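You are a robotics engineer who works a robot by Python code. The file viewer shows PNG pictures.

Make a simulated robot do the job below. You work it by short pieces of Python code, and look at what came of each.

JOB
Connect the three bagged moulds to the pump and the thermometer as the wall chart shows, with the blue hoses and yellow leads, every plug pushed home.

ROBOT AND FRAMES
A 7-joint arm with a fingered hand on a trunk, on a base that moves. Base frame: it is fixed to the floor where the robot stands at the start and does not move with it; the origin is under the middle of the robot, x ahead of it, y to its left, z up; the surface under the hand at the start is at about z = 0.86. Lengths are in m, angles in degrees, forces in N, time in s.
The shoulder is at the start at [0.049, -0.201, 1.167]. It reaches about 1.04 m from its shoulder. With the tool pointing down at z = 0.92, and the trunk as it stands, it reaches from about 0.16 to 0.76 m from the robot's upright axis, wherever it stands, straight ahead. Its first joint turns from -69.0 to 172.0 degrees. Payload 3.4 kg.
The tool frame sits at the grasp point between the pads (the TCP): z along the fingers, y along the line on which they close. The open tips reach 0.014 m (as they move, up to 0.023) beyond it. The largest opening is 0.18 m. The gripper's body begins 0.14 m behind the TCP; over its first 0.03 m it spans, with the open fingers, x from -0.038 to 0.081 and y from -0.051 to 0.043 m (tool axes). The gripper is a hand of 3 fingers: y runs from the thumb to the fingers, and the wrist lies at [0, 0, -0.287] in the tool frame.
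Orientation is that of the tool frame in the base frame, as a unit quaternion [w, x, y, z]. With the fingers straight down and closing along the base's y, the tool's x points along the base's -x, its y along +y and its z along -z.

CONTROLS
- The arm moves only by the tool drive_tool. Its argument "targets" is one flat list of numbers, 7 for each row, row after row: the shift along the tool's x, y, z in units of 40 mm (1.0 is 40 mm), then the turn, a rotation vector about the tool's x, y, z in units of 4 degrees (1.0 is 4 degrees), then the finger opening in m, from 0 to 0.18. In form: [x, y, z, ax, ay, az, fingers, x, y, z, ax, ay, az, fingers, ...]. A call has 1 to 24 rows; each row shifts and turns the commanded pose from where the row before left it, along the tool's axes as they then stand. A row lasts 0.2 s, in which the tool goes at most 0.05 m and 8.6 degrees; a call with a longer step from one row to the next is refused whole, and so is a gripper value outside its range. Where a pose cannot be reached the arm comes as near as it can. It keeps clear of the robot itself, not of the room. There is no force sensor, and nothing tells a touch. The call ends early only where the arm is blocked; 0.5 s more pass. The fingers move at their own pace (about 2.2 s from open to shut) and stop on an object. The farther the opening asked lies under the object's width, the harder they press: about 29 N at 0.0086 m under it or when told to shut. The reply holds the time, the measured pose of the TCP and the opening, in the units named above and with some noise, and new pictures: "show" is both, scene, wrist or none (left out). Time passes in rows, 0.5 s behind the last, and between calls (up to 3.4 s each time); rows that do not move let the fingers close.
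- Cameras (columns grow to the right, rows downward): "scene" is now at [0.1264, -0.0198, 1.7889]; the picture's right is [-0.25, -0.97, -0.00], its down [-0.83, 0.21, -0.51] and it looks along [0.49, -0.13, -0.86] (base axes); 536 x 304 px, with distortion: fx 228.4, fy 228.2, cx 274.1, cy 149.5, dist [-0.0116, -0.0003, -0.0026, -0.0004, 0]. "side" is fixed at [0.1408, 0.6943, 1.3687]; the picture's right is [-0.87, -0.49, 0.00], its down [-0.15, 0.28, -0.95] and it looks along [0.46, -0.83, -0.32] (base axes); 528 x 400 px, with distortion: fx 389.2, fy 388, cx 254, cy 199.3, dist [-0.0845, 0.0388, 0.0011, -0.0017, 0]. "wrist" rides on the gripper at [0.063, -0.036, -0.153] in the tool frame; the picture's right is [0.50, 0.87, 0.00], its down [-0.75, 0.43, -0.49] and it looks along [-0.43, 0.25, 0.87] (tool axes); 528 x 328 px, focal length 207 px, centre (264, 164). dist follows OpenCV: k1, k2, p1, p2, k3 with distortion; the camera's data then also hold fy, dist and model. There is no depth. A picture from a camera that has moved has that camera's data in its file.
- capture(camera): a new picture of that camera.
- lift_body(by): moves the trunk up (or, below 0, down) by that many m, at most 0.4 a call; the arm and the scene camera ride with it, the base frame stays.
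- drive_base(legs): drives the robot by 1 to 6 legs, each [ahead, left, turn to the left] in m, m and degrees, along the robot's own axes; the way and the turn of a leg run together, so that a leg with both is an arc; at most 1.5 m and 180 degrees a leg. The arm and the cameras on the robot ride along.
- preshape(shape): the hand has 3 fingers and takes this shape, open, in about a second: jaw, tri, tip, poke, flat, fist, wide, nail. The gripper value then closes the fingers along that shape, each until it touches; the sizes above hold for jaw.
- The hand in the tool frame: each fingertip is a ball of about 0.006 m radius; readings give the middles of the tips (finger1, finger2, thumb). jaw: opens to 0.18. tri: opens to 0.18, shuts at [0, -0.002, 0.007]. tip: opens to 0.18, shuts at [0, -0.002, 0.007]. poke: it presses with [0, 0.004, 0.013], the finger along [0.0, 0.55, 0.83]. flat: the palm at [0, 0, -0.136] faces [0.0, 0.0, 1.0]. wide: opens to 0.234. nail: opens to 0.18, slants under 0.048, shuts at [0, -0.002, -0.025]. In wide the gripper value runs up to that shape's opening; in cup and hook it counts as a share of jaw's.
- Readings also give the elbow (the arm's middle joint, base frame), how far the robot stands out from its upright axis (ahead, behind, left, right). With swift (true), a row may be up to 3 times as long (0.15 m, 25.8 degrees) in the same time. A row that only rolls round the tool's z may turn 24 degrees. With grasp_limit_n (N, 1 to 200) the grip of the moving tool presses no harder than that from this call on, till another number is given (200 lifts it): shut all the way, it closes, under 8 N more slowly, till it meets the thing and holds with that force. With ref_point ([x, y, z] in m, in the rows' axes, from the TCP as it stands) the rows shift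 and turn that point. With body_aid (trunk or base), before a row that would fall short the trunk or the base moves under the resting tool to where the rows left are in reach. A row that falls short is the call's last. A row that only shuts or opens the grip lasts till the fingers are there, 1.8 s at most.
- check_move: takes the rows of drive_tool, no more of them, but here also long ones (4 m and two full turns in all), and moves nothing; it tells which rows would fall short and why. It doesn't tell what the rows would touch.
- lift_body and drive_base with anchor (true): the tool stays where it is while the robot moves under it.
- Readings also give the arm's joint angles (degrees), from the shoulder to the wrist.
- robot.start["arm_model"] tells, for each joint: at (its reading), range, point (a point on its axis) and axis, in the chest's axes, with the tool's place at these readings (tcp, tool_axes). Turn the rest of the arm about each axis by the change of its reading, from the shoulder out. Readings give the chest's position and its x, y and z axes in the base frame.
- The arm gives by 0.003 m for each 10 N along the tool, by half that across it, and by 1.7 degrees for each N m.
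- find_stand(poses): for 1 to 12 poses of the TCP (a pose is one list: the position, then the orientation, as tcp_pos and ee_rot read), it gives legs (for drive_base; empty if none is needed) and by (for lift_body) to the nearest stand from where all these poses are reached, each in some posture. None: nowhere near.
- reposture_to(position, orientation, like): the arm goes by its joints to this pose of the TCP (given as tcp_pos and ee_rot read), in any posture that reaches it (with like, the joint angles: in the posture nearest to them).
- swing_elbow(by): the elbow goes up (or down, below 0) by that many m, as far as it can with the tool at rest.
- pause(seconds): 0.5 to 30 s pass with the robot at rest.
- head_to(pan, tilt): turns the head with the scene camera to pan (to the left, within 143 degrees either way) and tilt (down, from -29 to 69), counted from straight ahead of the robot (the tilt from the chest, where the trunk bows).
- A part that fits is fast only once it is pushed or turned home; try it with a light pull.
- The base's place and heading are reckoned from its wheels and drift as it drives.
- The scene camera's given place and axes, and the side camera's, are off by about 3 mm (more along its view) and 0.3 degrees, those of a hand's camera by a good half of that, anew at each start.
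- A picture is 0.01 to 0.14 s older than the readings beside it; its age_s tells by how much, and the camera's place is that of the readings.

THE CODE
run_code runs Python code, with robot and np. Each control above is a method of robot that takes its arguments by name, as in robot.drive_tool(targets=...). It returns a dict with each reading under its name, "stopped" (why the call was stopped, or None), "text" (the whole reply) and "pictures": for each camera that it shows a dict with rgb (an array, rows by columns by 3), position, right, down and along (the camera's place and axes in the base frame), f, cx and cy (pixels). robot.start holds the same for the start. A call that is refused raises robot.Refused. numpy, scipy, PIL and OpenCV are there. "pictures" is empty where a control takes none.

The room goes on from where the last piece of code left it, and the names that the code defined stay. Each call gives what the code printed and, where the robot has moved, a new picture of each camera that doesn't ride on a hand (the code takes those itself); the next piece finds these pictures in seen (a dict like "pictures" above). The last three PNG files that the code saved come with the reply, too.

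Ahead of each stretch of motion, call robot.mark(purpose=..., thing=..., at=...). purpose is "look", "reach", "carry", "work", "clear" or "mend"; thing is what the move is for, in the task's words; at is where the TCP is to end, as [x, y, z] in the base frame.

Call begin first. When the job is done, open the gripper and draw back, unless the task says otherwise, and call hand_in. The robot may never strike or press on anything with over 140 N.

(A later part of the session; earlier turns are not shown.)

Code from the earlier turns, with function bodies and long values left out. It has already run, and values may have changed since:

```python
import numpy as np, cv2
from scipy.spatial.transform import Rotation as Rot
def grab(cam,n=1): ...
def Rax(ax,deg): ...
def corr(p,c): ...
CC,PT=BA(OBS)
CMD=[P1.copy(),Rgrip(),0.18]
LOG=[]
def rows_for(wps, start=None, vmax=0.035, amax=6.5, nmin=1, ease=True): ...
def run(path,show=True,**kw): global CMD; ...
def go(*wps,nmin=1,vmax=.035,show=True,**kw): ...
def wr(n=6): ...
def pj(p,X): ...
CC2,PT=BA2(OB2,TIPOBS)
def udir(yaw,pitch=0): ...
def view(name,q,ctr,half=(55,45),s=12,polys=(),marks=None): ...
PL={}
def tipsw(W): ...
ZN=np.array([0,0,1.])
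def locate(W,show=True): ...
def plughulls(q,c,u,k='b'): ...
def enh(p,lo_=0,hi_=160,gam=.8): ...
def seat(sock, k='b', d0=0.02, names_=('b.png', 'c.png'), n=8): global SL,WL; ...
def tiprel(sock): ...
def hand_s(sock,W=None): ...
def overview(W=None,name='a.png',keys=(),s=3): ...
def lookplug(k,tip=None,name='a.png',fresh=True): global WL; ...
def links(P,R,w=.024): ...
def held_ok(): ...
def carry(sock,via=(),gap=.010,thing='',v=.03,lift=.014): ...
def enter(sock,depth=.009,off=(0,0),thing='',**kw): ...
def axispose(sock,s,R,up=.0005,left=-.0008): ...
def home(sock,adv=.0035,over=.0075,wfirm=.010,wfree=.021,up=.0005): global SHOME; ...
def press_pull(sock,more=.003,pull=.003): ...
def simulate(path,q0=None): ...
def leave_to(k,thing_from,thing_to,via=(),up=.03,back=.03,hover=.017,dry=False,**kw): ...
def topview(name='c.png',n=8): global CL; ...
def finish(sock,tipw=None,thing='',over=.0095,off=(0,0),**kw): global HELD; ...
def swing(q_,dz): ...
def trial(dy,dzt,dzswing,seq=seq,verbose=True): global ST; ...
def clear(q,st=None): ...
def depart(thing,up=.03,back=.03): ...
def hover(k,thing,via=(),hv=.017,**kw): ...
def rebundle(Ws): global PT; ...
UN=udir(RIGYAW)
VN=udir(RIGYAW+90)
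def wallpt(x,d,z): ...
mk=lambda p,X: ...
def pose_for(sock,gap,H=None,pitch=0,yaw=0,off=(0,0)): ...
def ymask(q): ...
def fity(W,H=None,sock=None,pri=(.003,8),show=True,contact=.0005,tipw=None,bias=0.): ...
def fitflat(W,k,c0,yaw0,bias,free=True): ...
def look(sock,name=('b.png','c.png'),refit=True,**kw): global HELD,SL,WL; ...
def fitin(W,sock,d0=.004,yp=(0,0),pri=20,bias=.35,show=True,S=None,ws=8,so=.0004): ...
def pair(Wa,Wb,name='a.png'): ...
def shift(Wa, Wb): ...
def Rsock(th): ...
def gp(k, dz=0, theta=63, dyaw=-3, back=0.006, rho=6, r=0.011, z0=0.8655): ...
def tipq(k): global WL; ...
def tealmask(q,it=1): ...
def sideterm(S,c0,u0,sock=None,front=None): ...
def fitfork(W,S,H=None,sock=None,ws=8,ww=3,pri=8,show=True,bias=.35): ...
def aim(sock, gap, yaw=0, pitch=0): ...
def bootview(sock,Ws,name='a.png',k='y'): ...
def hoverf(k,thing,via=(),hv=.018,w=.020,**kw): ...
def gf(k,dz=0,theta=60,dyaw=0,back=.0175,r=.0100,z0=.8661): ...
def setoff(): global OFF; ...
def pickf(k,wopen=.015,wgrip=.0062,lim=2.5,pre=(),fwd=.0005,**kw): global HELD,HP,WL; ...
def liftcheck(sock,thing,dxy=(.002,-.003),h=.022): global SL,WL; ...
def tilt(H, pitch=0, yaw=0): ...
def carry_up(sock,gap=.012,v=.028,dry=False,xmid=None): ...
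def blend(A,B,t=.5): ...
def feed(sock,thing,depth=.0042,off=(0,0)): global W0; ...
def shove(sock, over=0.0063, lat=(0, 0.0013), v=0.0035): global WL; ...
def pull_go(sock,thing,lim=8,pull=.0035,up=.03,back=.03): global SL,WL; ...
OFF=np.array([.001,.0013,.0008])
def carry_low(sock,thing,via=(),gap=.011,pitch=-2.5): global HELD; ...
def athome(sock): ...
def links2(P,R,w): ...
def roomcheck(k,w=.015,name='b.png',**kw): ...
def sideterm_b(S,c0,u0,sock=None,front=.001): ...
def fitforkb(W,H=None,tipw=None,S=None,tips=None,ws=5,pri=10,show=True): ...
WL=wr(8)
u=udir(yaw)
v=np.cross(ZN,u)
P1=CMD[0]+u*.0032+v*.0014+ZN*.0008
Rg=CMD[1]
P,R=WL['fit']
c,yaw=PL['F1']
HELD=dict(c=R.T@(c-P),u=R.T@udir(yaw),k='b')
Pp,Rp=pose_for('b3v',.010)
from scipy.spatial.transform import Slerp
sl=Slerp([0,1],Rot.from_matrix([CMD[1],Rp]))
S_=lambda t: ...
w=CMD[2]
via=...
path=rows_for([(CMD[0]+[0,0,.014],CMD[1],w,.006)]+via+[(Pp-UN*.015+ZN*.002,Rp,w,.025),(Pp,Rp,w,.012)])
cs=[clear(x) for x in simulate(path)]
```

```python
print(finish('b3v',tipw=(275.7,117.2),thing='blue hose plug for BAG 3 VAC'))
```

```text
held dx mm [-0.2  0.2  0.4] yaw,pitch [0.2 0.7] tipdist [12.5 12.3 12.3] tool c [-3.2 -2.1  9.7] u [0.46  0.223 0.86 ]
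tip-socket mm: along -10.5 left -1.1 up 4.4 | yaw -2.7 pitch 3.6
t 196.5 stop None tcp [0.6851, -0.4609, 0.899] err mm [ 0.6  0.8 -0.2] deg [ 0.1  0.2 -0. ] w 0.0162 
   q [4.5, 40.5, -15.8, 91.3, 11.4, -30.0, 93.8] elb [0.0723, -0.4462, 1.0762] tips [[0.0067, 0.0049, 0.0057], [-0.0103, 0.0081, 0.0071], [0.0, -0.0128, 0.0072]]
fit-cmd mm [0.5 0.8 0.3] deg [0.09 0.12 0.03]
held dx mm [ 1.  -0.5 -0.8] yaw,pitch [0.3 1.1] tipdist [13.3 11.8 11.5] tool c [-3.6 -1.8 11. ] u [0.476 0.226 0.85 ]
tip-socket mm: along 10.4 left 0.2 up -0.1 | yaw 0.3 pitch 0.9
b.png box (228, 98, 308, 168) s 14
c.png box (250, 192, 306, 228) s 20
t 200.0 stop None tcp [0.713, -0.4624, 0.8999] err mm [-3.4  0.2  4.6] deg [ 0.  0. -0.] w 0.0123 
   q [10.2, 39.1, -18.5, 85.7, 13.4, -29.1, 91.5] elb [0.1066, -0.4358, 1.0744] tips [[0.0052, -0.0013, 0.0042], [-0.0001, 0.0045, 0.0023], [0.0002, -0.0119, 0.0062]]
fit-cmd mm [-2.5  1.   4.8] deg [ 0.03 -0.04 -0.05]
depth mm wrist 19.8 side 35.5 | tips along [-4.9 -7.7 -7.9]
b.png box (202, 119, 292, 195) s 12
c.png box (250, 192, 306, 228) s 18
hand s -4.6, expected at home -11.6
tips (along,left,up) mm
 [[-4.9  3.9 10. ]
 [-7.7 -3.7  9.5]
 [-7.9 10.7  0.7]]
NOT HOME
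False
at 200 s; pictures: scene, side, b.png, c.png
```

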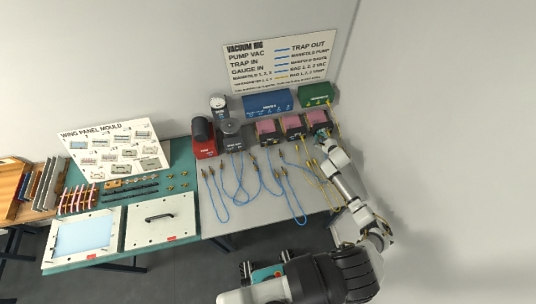

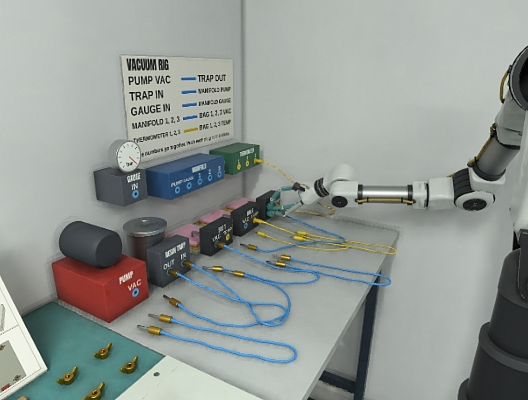

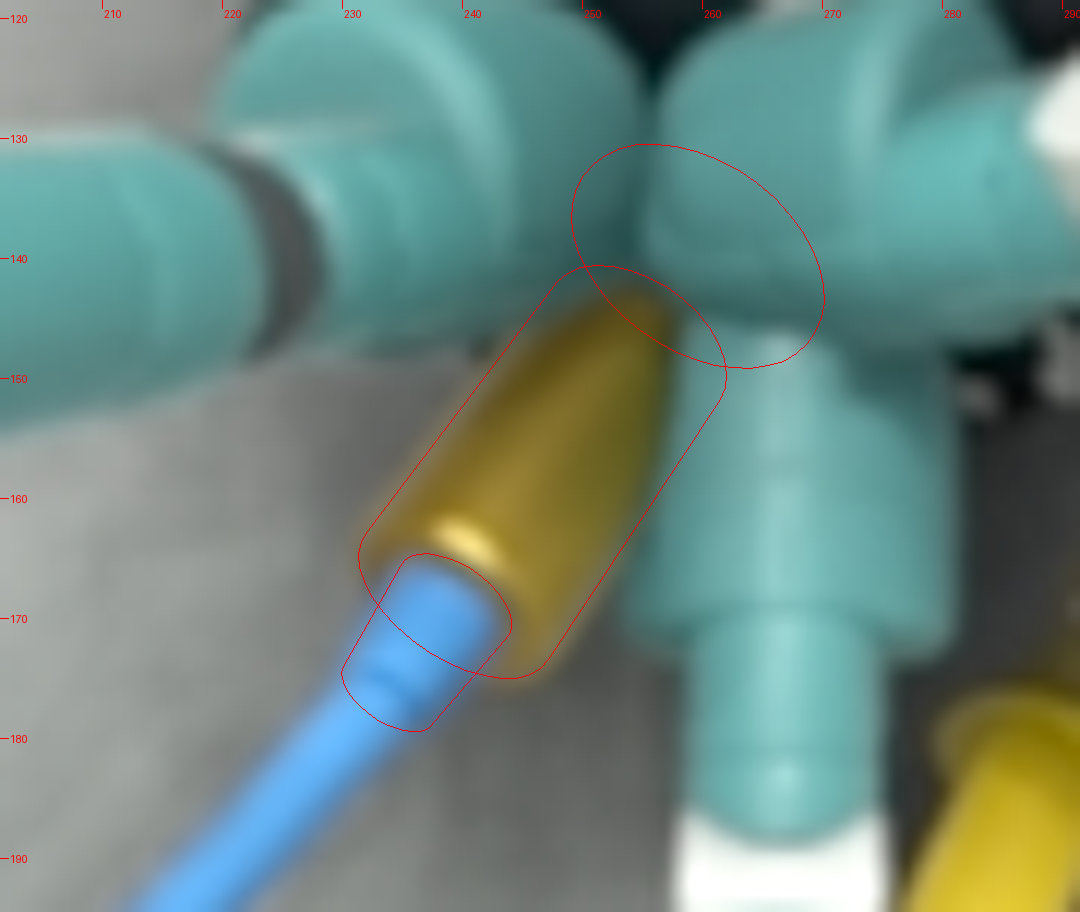

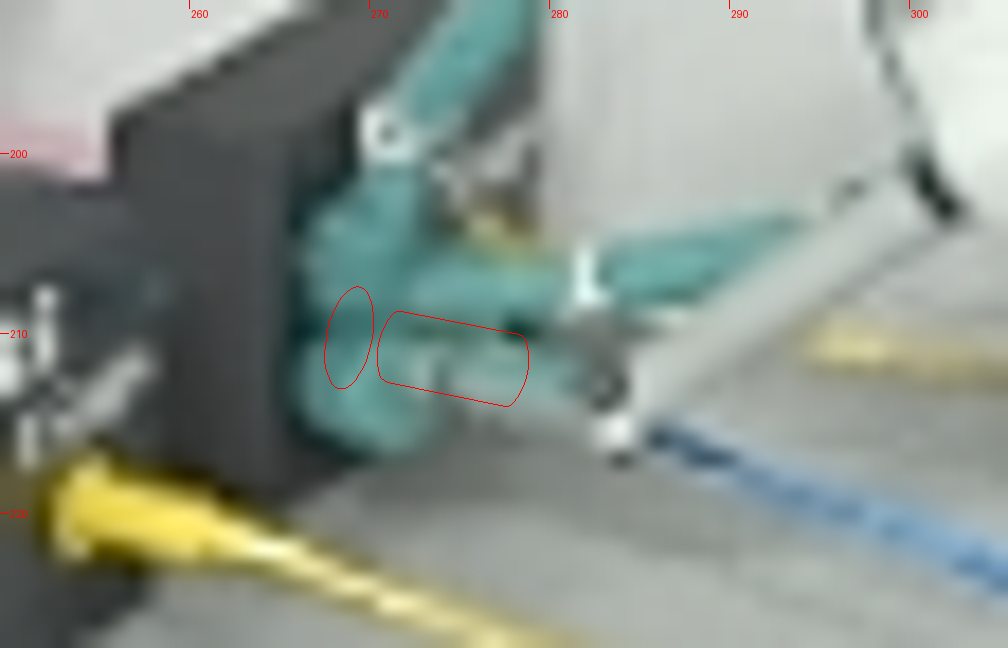

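```python
def forkpose(sock,s,R,r=.0112,up=.0003,left=0.):
    mid=(np.array([0,-r,.007])+np.array([-.866*r,.5*r,.007]))/2
    return PT[sock]+UN*s+ZN*up+VN*left-R@mid-OFF
OFF=np.array([.0008,.0007,.0004]);R=CMD[1];Pn=WL['fit'][0]
Pf=forkpose('b3v',-.0435,R);print(Pf,CMD[0])
robot.mark(purpose='mend',thing='blue hose plug for BAG 3 VAC',at=Pf.tolist())
P1=CMD[0]-UN*.006+ZN*.003
run([(P1,R,.028),(P1,R,.028)]+rows_for([(Pf+UN*.012+ZN*.0015,R,.028,.012),(Pf,R,.024,.008)],start=[P1,R,.028]),grasp_limit_n=3)
o=seat('b3v');tiprel('b3v')
```

```text
[ 0.6771 -0.4618  0.8995] [ 0.7164 -0.4626  0.8953]
t 201.8 stop None tcp [0.6785, -0.4613, 0.9015] err mm [1.4 0.5 2. ] deg [0.2 0.2 0. ] w 0.023 
   q [3.0, 40.2, -14.5, 92.6, 11.4, -30.4, 93.1] elb [0.0635, -0.4436, 1.0726] tips [[0.0162, 0.008, 0.0064], [-0.0163, 0.0091, 0.0067], [0.0003, -0.018, 0.0078]]
fit-cmd mm [1.4 0.6 1.4] deg [0.16 0.21 0.06]
depth mm wrist 19.2 side 18.0 | tips along [-31.3 -45.8 -43.3]
b.png box (219, 94, 309, 170) s 12
c.png box (250, 192, 306, 228) s 18
tips (along,left,up) mm
 [[-31.3   0.6  21.9]
 [-45.8 -16.   -2. ]
 [-43.3  15.7  -1.7]]
at 202 s; pictures: scene, side, b.png, c.png
```

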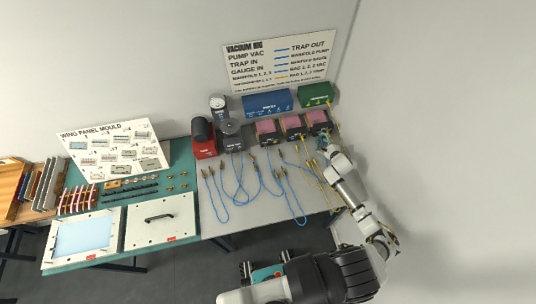

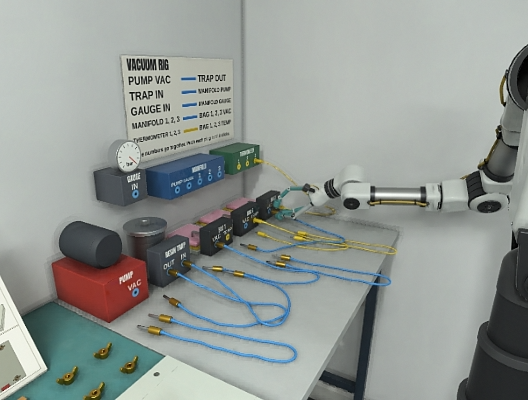

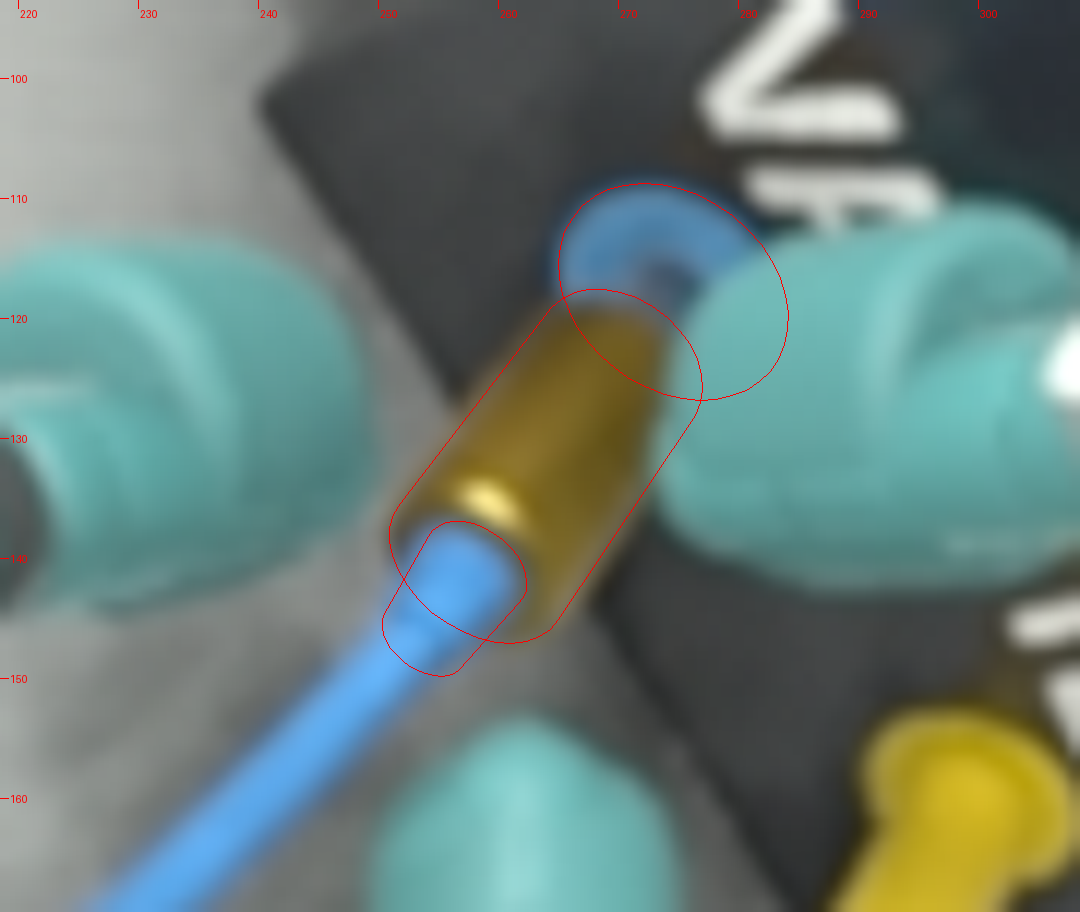

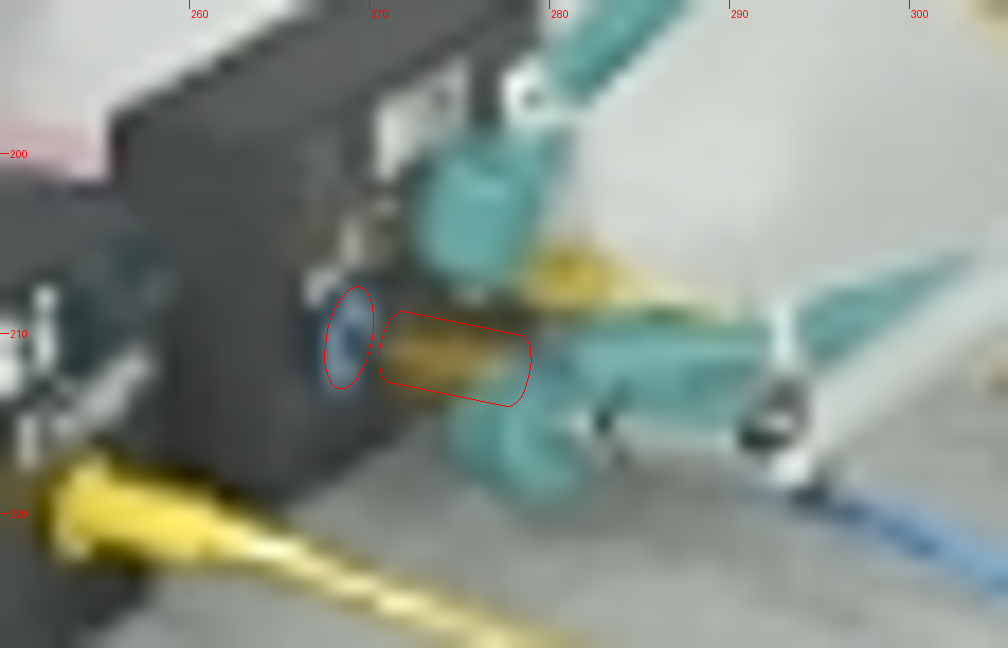

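```python
OFF=np.array([.0012,.0006,.0012]);R=Rax('z',3.5)@CMD[1]
Pf=forkpose('b3v',-.0435,R,up=0.)
robot.mark(purpose='work',thing='blue hose plug for BAG 3 VAC',at=(Pf+UN*.014).tolist())
run([(Pf,R,.016),(Pf,R,.0072),(Pf,R,.0072),(Pf,R,.0072)],grasp_limit_n=3)
WL=wr(6); locate(WL); tiprel('b3v'); bootview('b3v',[WL],k='b')
```

```text
t 203.3 stop None tcp [0.677, -0.4631, 0.8991] err mm [ 0.3 -1.2  0.7] deg [0.1 0.2 0. ] w 0.0089 
   q [3.2, 44.0, -16.9, 92.1, 16.6, -26.8, 90.9] elb [0.0708, -0.4614, 1.0843] tips [[0.0052, 0.003, 0.0051], [-0.0072, 0.0048, 0.0069], [0.0003, -0.0097, 0.0064]]
fit-cmd mm [ 0.6 -0.1  0.8] deg [0.08 0.13 0.04]
tips (along,left,up) mm
 [[-39.8  -0.6  10.5]
 [-43.1  -8.5   1.2]
 [-44.3   7.8   0.8]]
t.png box (240, 107, 290, 157) s 14
at 203 s; pictures: scene, side, t.png, a.png
```

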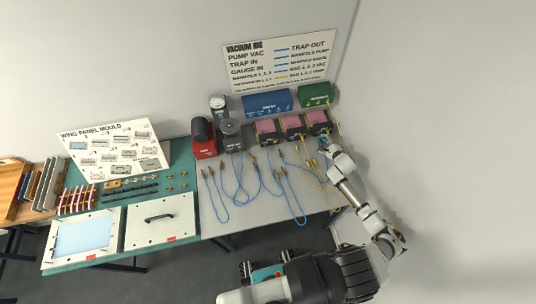

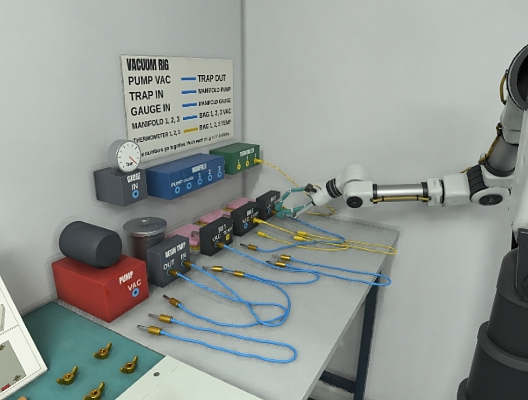

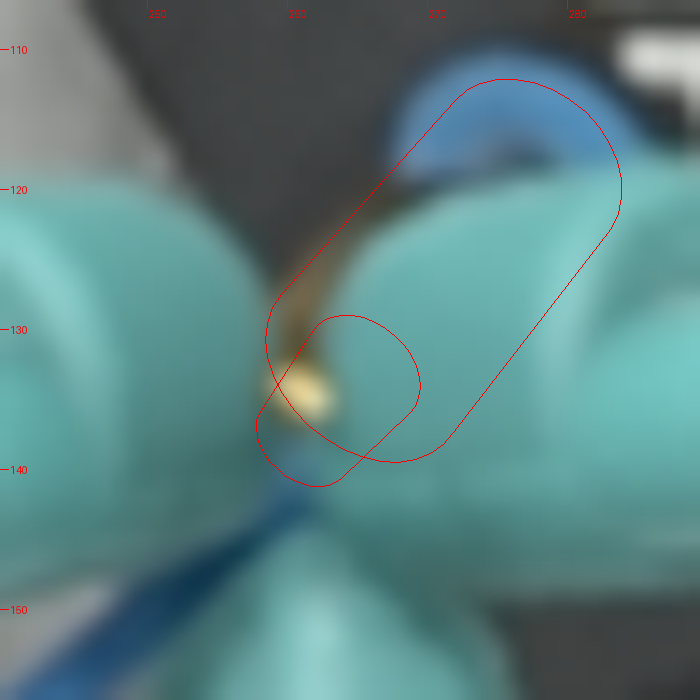

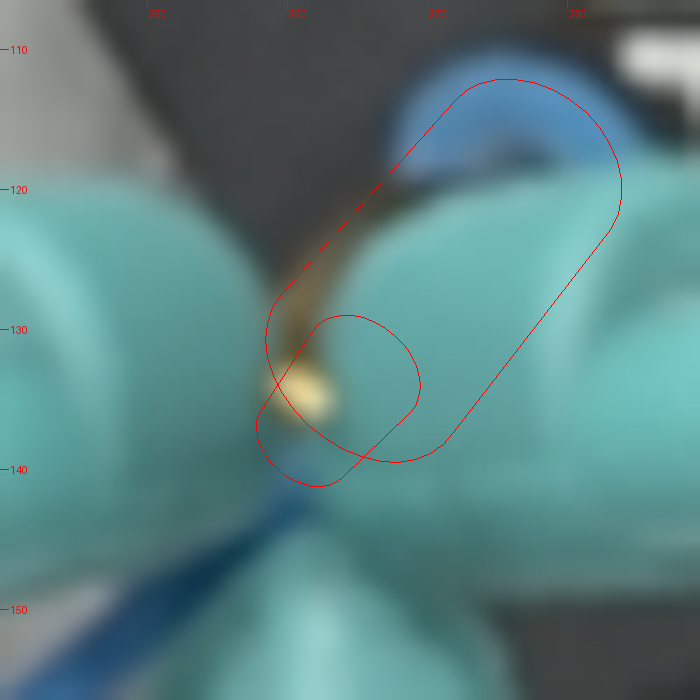

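```python
shove('b3v',over=.0035,lat=(0,.0003))
SL=corr(grab('side',8),CC['side']);view('c.png',enh(SL,0,200),pj(SL,PT['b3v'])[0]+[10,0],(28,18),18,polys=plughulls(SL,PT['b3v']-UN*.013,UN,'b')[:1])
```

```text
t 205.4 stop None tcp [0.6932, -0.4619, 0.899] err mm [-3.2  0.2  1.1] deg [-0.1  0.4  0. ] w 0.01 
   q [6.8, 43.6, -19.0, 89.4, 18.2, -27.1, 89.6] elb [0.084, -0.4584, 1.0931] tips [[0.0045, 0.003, 0.0046], [-0.0088, 0.0043, 0.0064], [0.0003, -0.0097, 0.0064]]
fit-cmd mm [-3.5  0.6  1.8] deg [-0.02  0.45  0.04]
tips (along,left,up) mm
 [[-24.9  -0.1  10.8]
 [-28.8  -8.    0.6]
 [-28.7   8.7   1.3]]
advance 19.7, arm gives 3.5
t.png box (232, 118, 282, 168) s 14
c.png box (250, 192, 306, 228) s 18
at 205 s; pictures: scene, side, t.png, a.png, c.png
```

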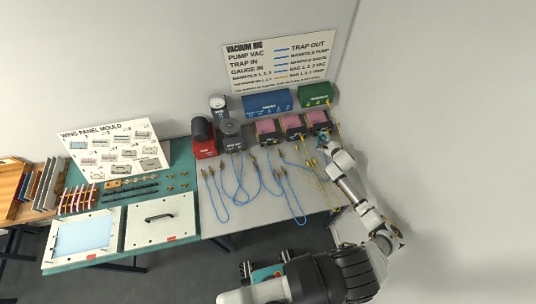

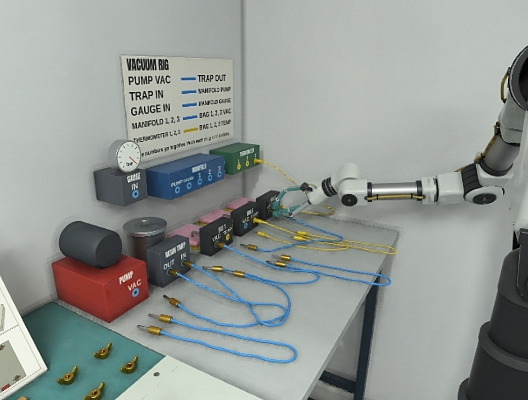

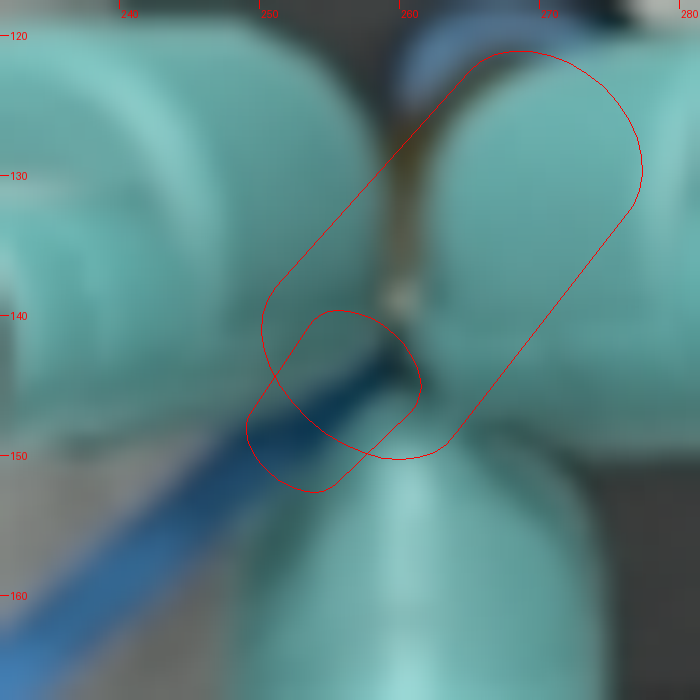

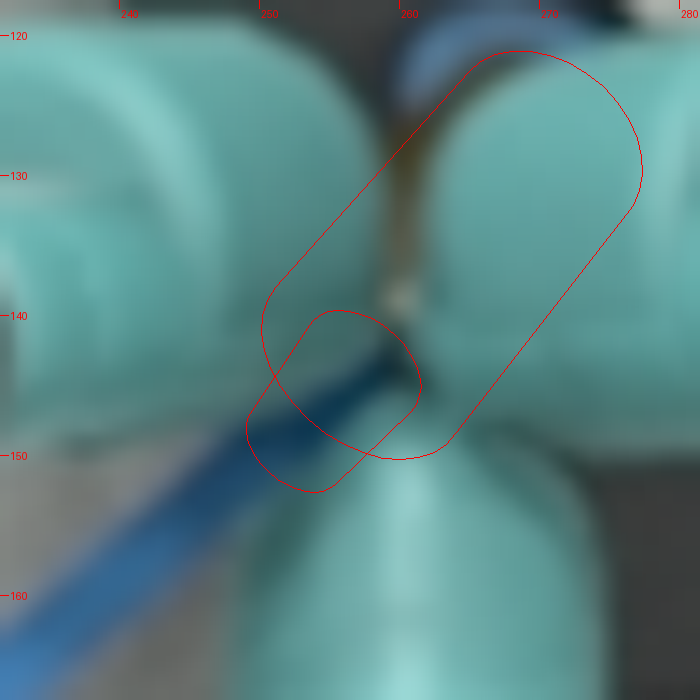

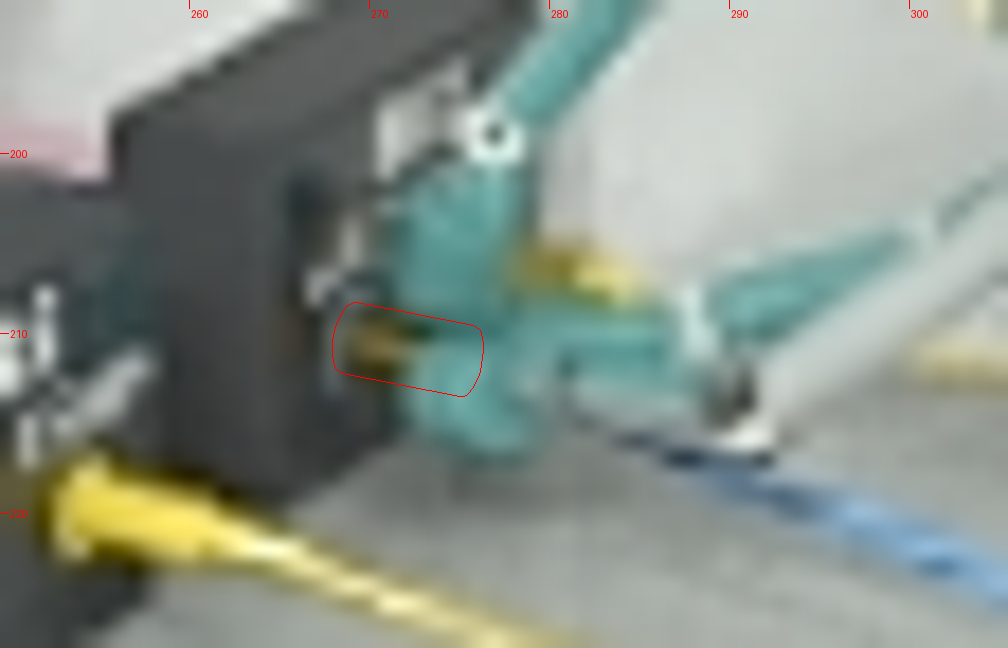

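```python
s0=hand_s('b3v');go((CMD[0]+UN*.0022,CMD[1],CMD[2],.002),show=False);WL=wr(6);locate(WL);print('pressed: hand moved %.1f'%(hand_s('b3v')-s0));tiprel('b3v')
if athome('b3v') and hand_s('b3v')-s0<1.3:
    b=pull_go('b3v','blue hose plug for BAG 3 VAC',pull=.005)
```

```text
fit-cmd mm [-5.3  0.6  1.8] deg [0.07 0.42 0.02]
pressed: hand moved 0.4
tips (along,left,up) mm
 [[-24.5  -0.1  10.7]
 [-28.4  -8.    0.5]
 [-28.3   8.7   1.3]]
pull: hand moved -4.1, arm gives 0.8
fit-cmd mm [1.  1.1 1.1] deg [0.11 0.13 0.07]
depth mm wrist 30.0 side 27.2 | tips along [-19.8 -34.1 -34.3]
b.png box (222, 95, 312, 171) s 12
c.png box (250, 192, 306, 228) s 18
t.png box (234, 115, 284, 165) s 14
t.png box (235, 116, 285, 166) s 14
at 209 s; pictures: scene, side, c.png, t.png, a.png
```

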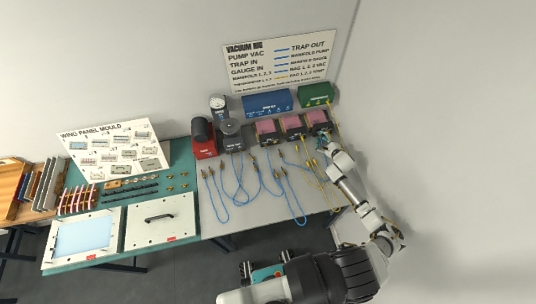

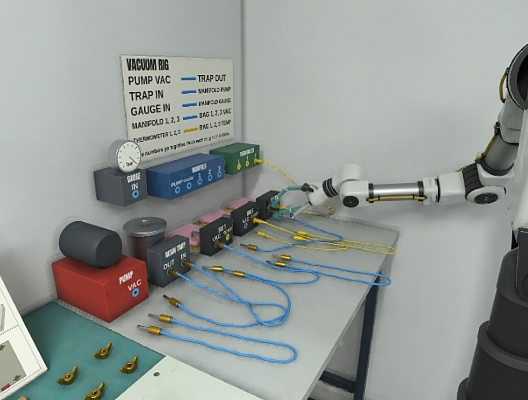

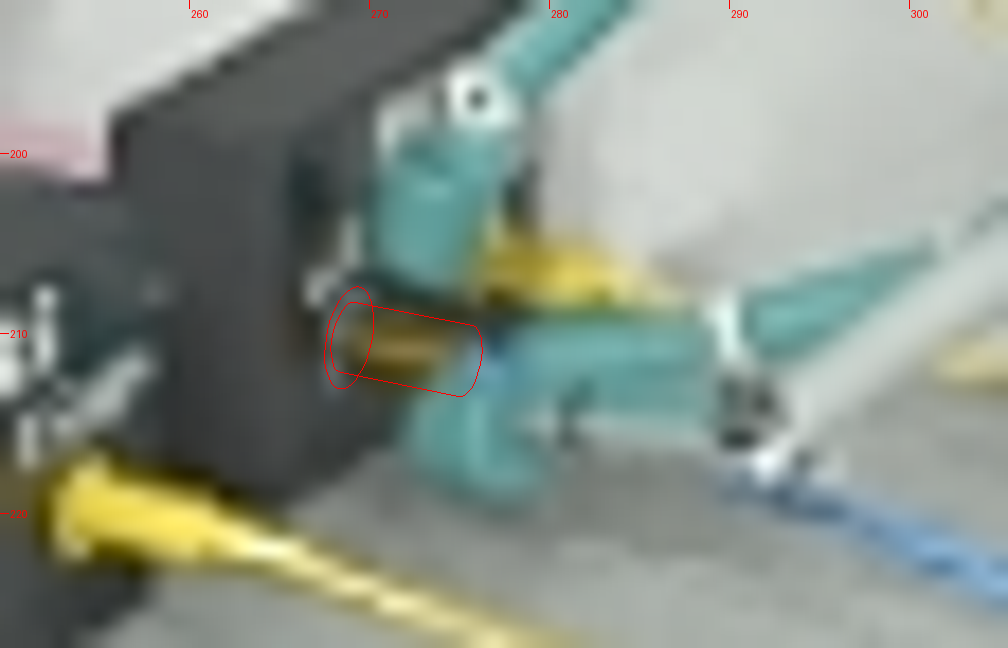

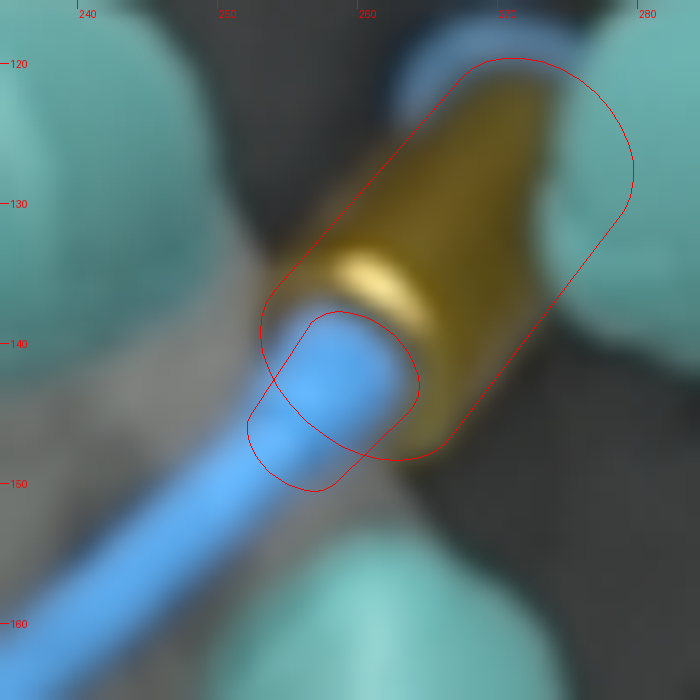

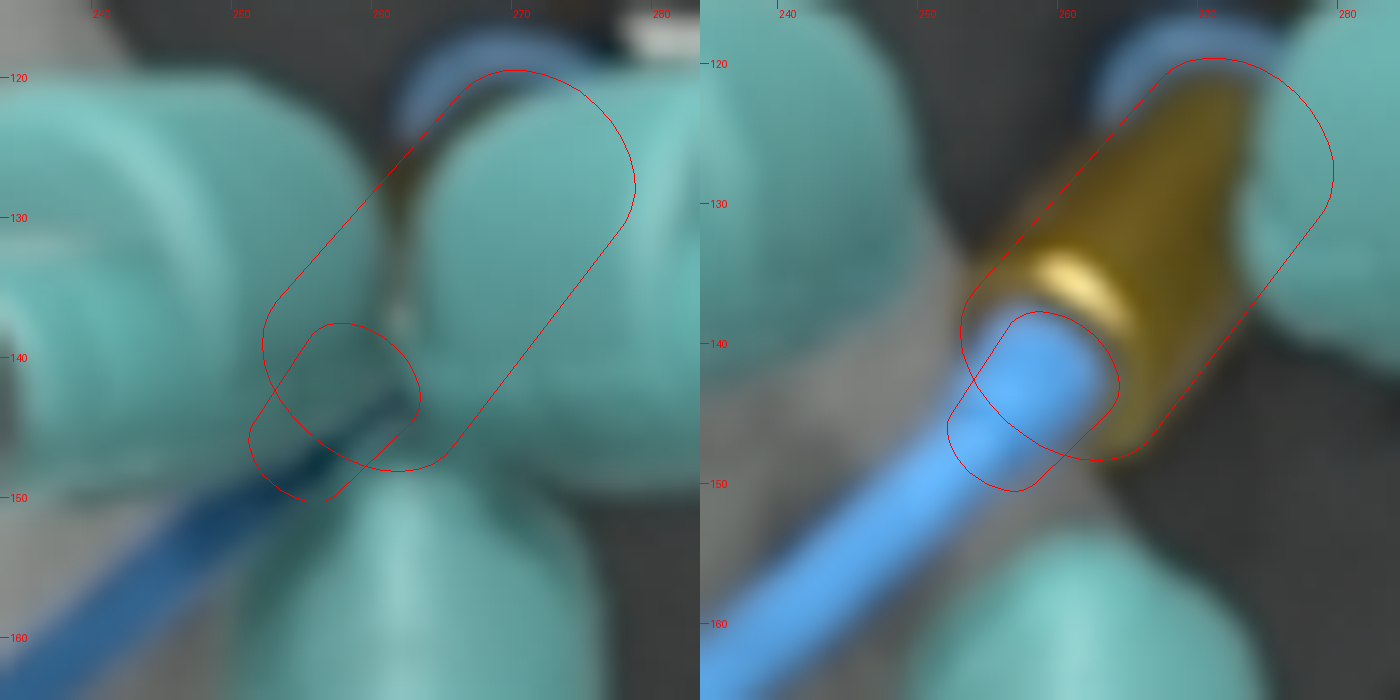

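```python
topview('c.png');overview(name='a.png',keys=['G0','H1','F0'])
view('b.png',SL,(300,240),(110,60),7)
```

```text
a.png box (0, 0, 528, 328) s 3
b.png box (190, 180, 410, 300) s 7
at 209 s; pictures: c.png, a.png, b.png
```

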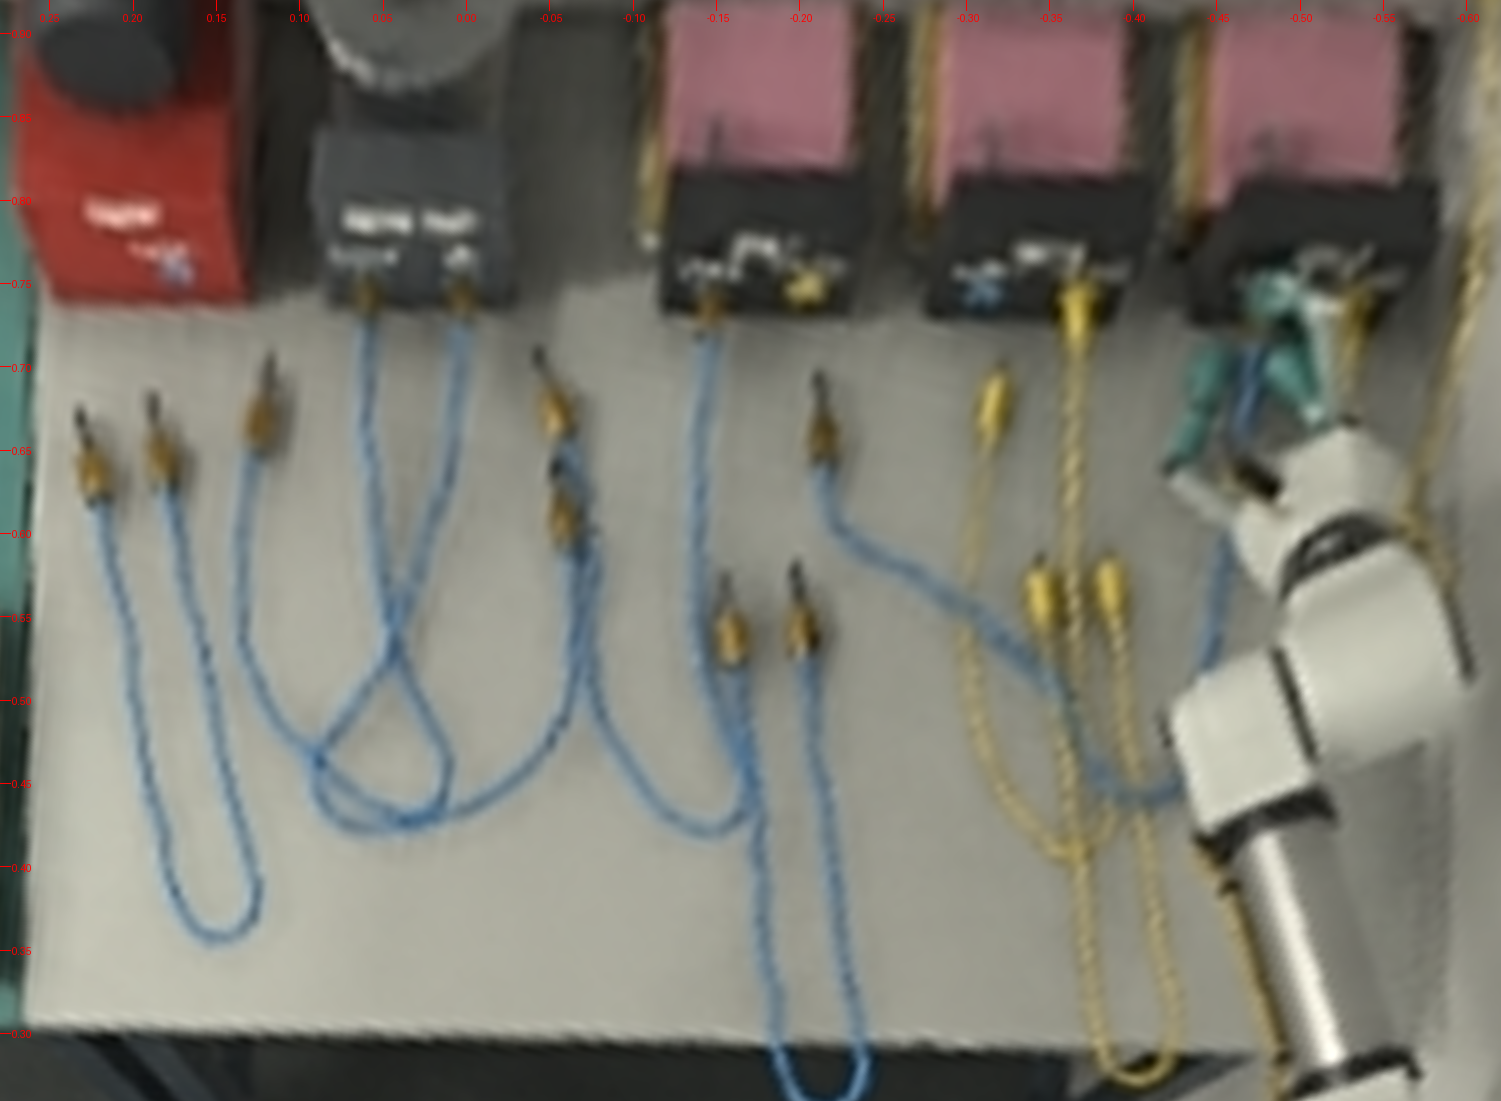

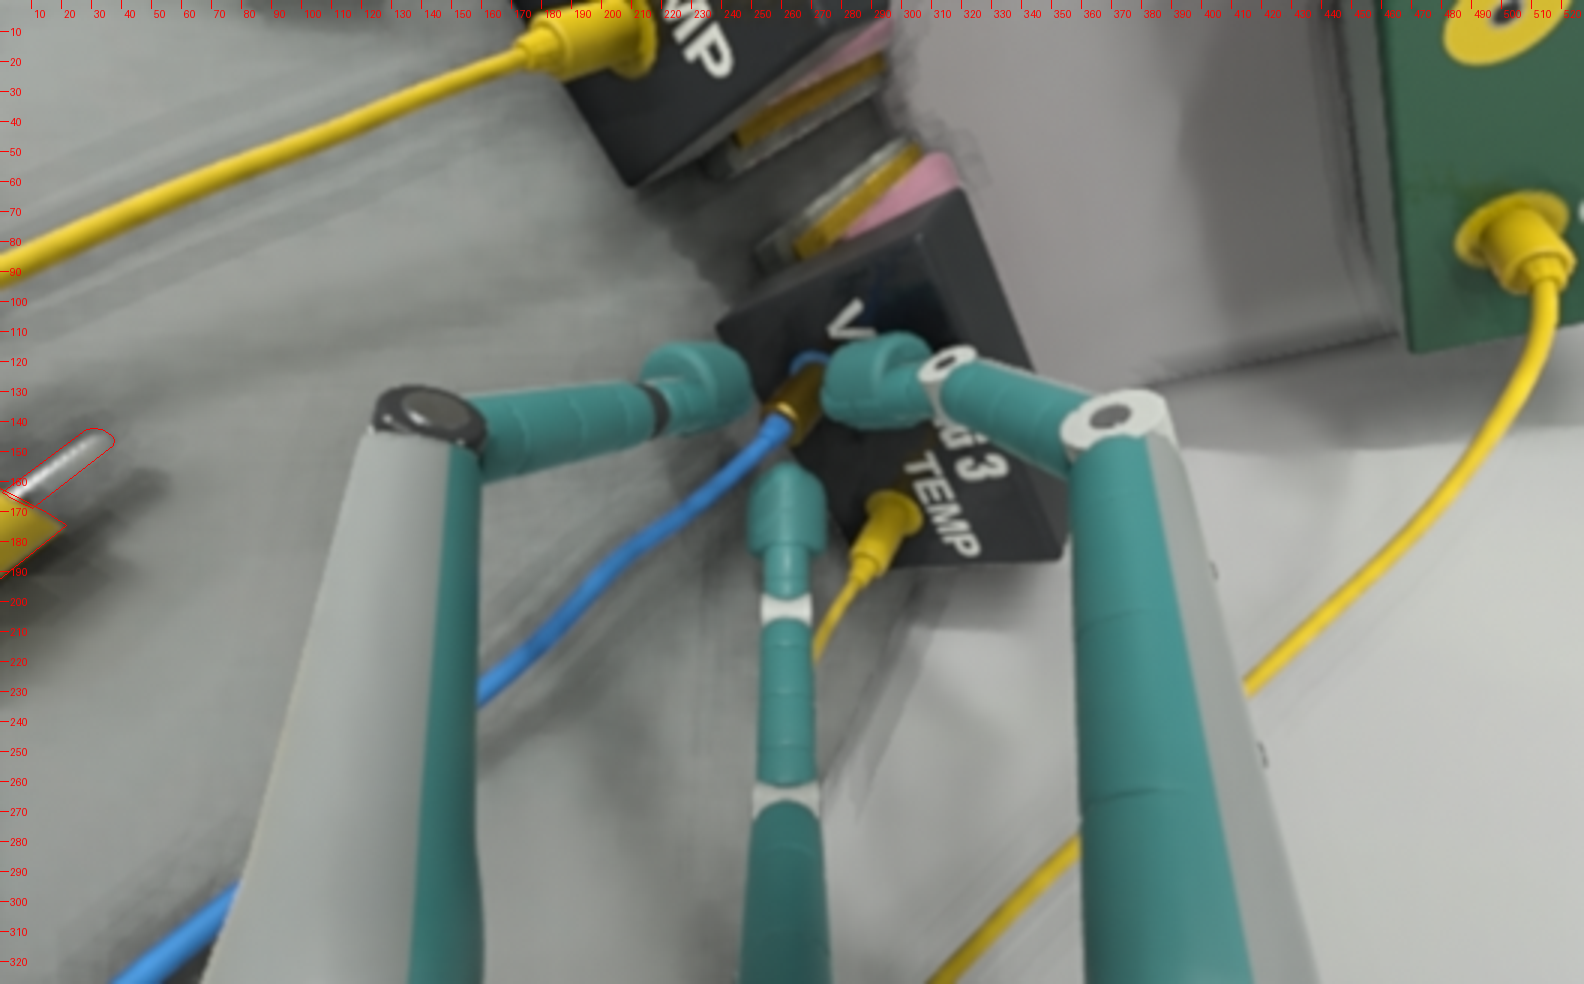

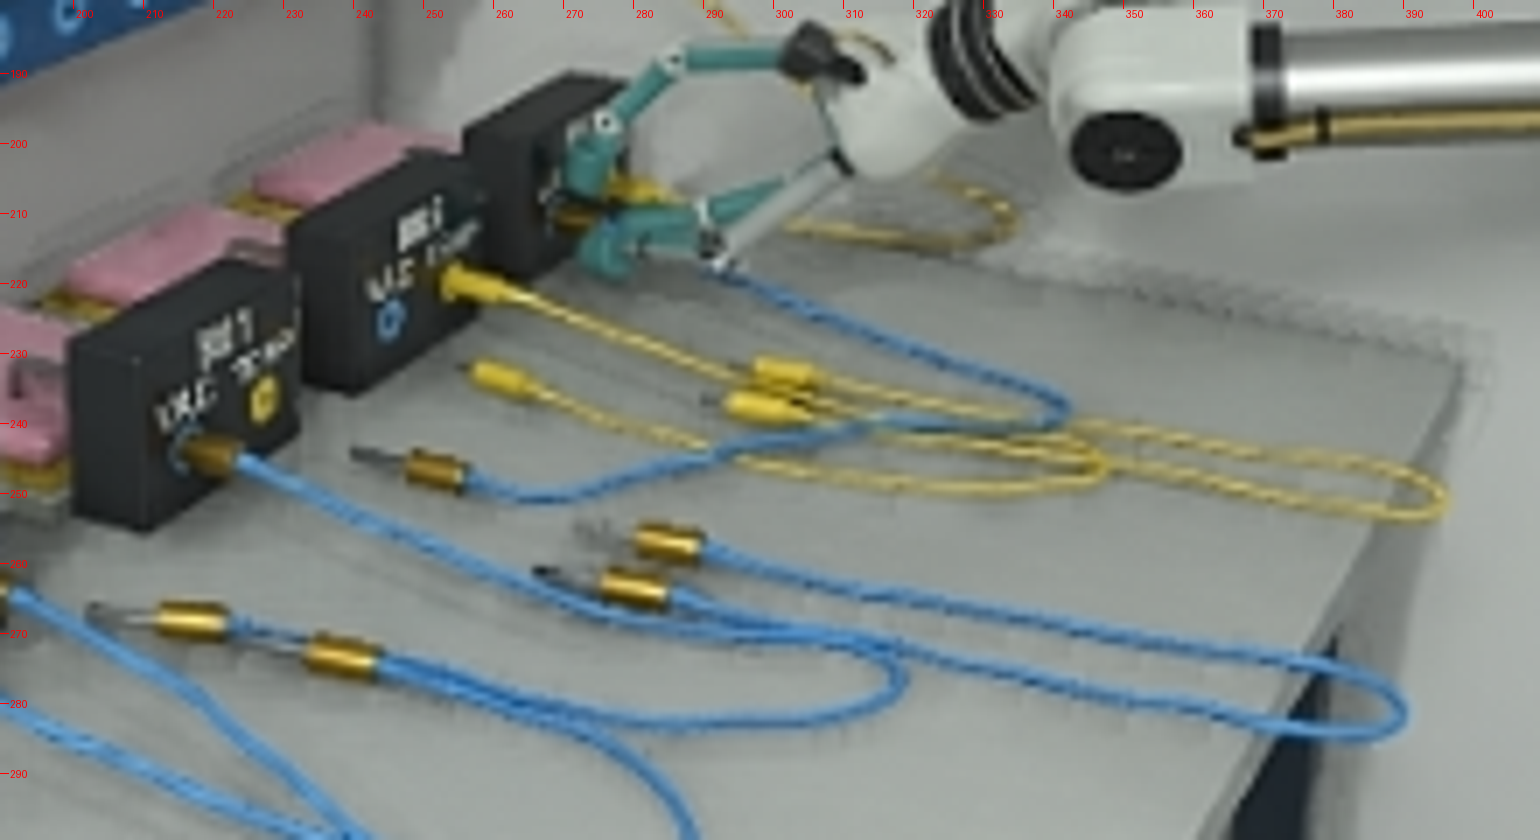

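```python
Pg,Rg=gf('G0',dz=.018);print(Pg)
for L,rad in links2(gf('G0')[0]+OFF,Rg,.015): print(L[::4].round(3),rad[::4])
hoverf('G0','yellow lead plug for THERMOMETER 2',via=b+[(np.array([.655,-.385,.932]),Rg,.024,.03)])
```

```text
[ 0.6494 -0.3173  0.8907]
[[ 0.653 -0.305  0.865]
 [ 0.634 -0.295  0.868]
 [ 0.615 -0.286  0.872]
 [ 0.595 -0.276  0.876]
 [ 0.576 -0.266  0.879]] [0.006  0.0077 0.0085 0.0085 0.0085]
[[ 0.654 -0.328  0.865]
 [ 0.639 -0.342  0.865]
 [ 0.621 -0.353  0.869]
 [ 0.602 -0.362  0.875]
 [ 0.583 -0.37   0.881]] [0.006  0.0077 0.0085 0.0085 0.0085]
predicted {'low': 0.085, 'ymin': -0.463, 'elbow': array([ 0.04, -0.39,  1.03]), 'q': array([ -1.,  31., -19., 102.,  -2., -35.,  95.])} min y -0.55 max j7 96.0
t 211.0 stop None tcp [0.6508, -0.3162, 0.8919] err mm [1.4 1.1 1.2] deg [ 0.  -0.   0.1] w 0.0182 
   q [-1.1, 31.0, -18.8, 102.1, -2.0, -35.2, 95.7] elb [0.0436, -0.3912, 1.0347] tips [[0.0143, 0.0082, 0.0075], [-0.0141, 0.0088, 0.0082], [-0.0005, -0.0163, 0.0074]]
G0 (array([ 0.6799, -0.3171,  0.866 ]), np.float64(-5.261882328464095)) moved mm [ 8.3 -1.3  0. ]
a.png box (206, 86, 316, 170) s 11
flat fit [ 0.6793 -0.3165 -7.5257 -2.9338] 0.11423794281754364
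b.png box (0, 0, 528, 328) s 3
at 211 s; pictures: scene, side, a.png, b.png
```

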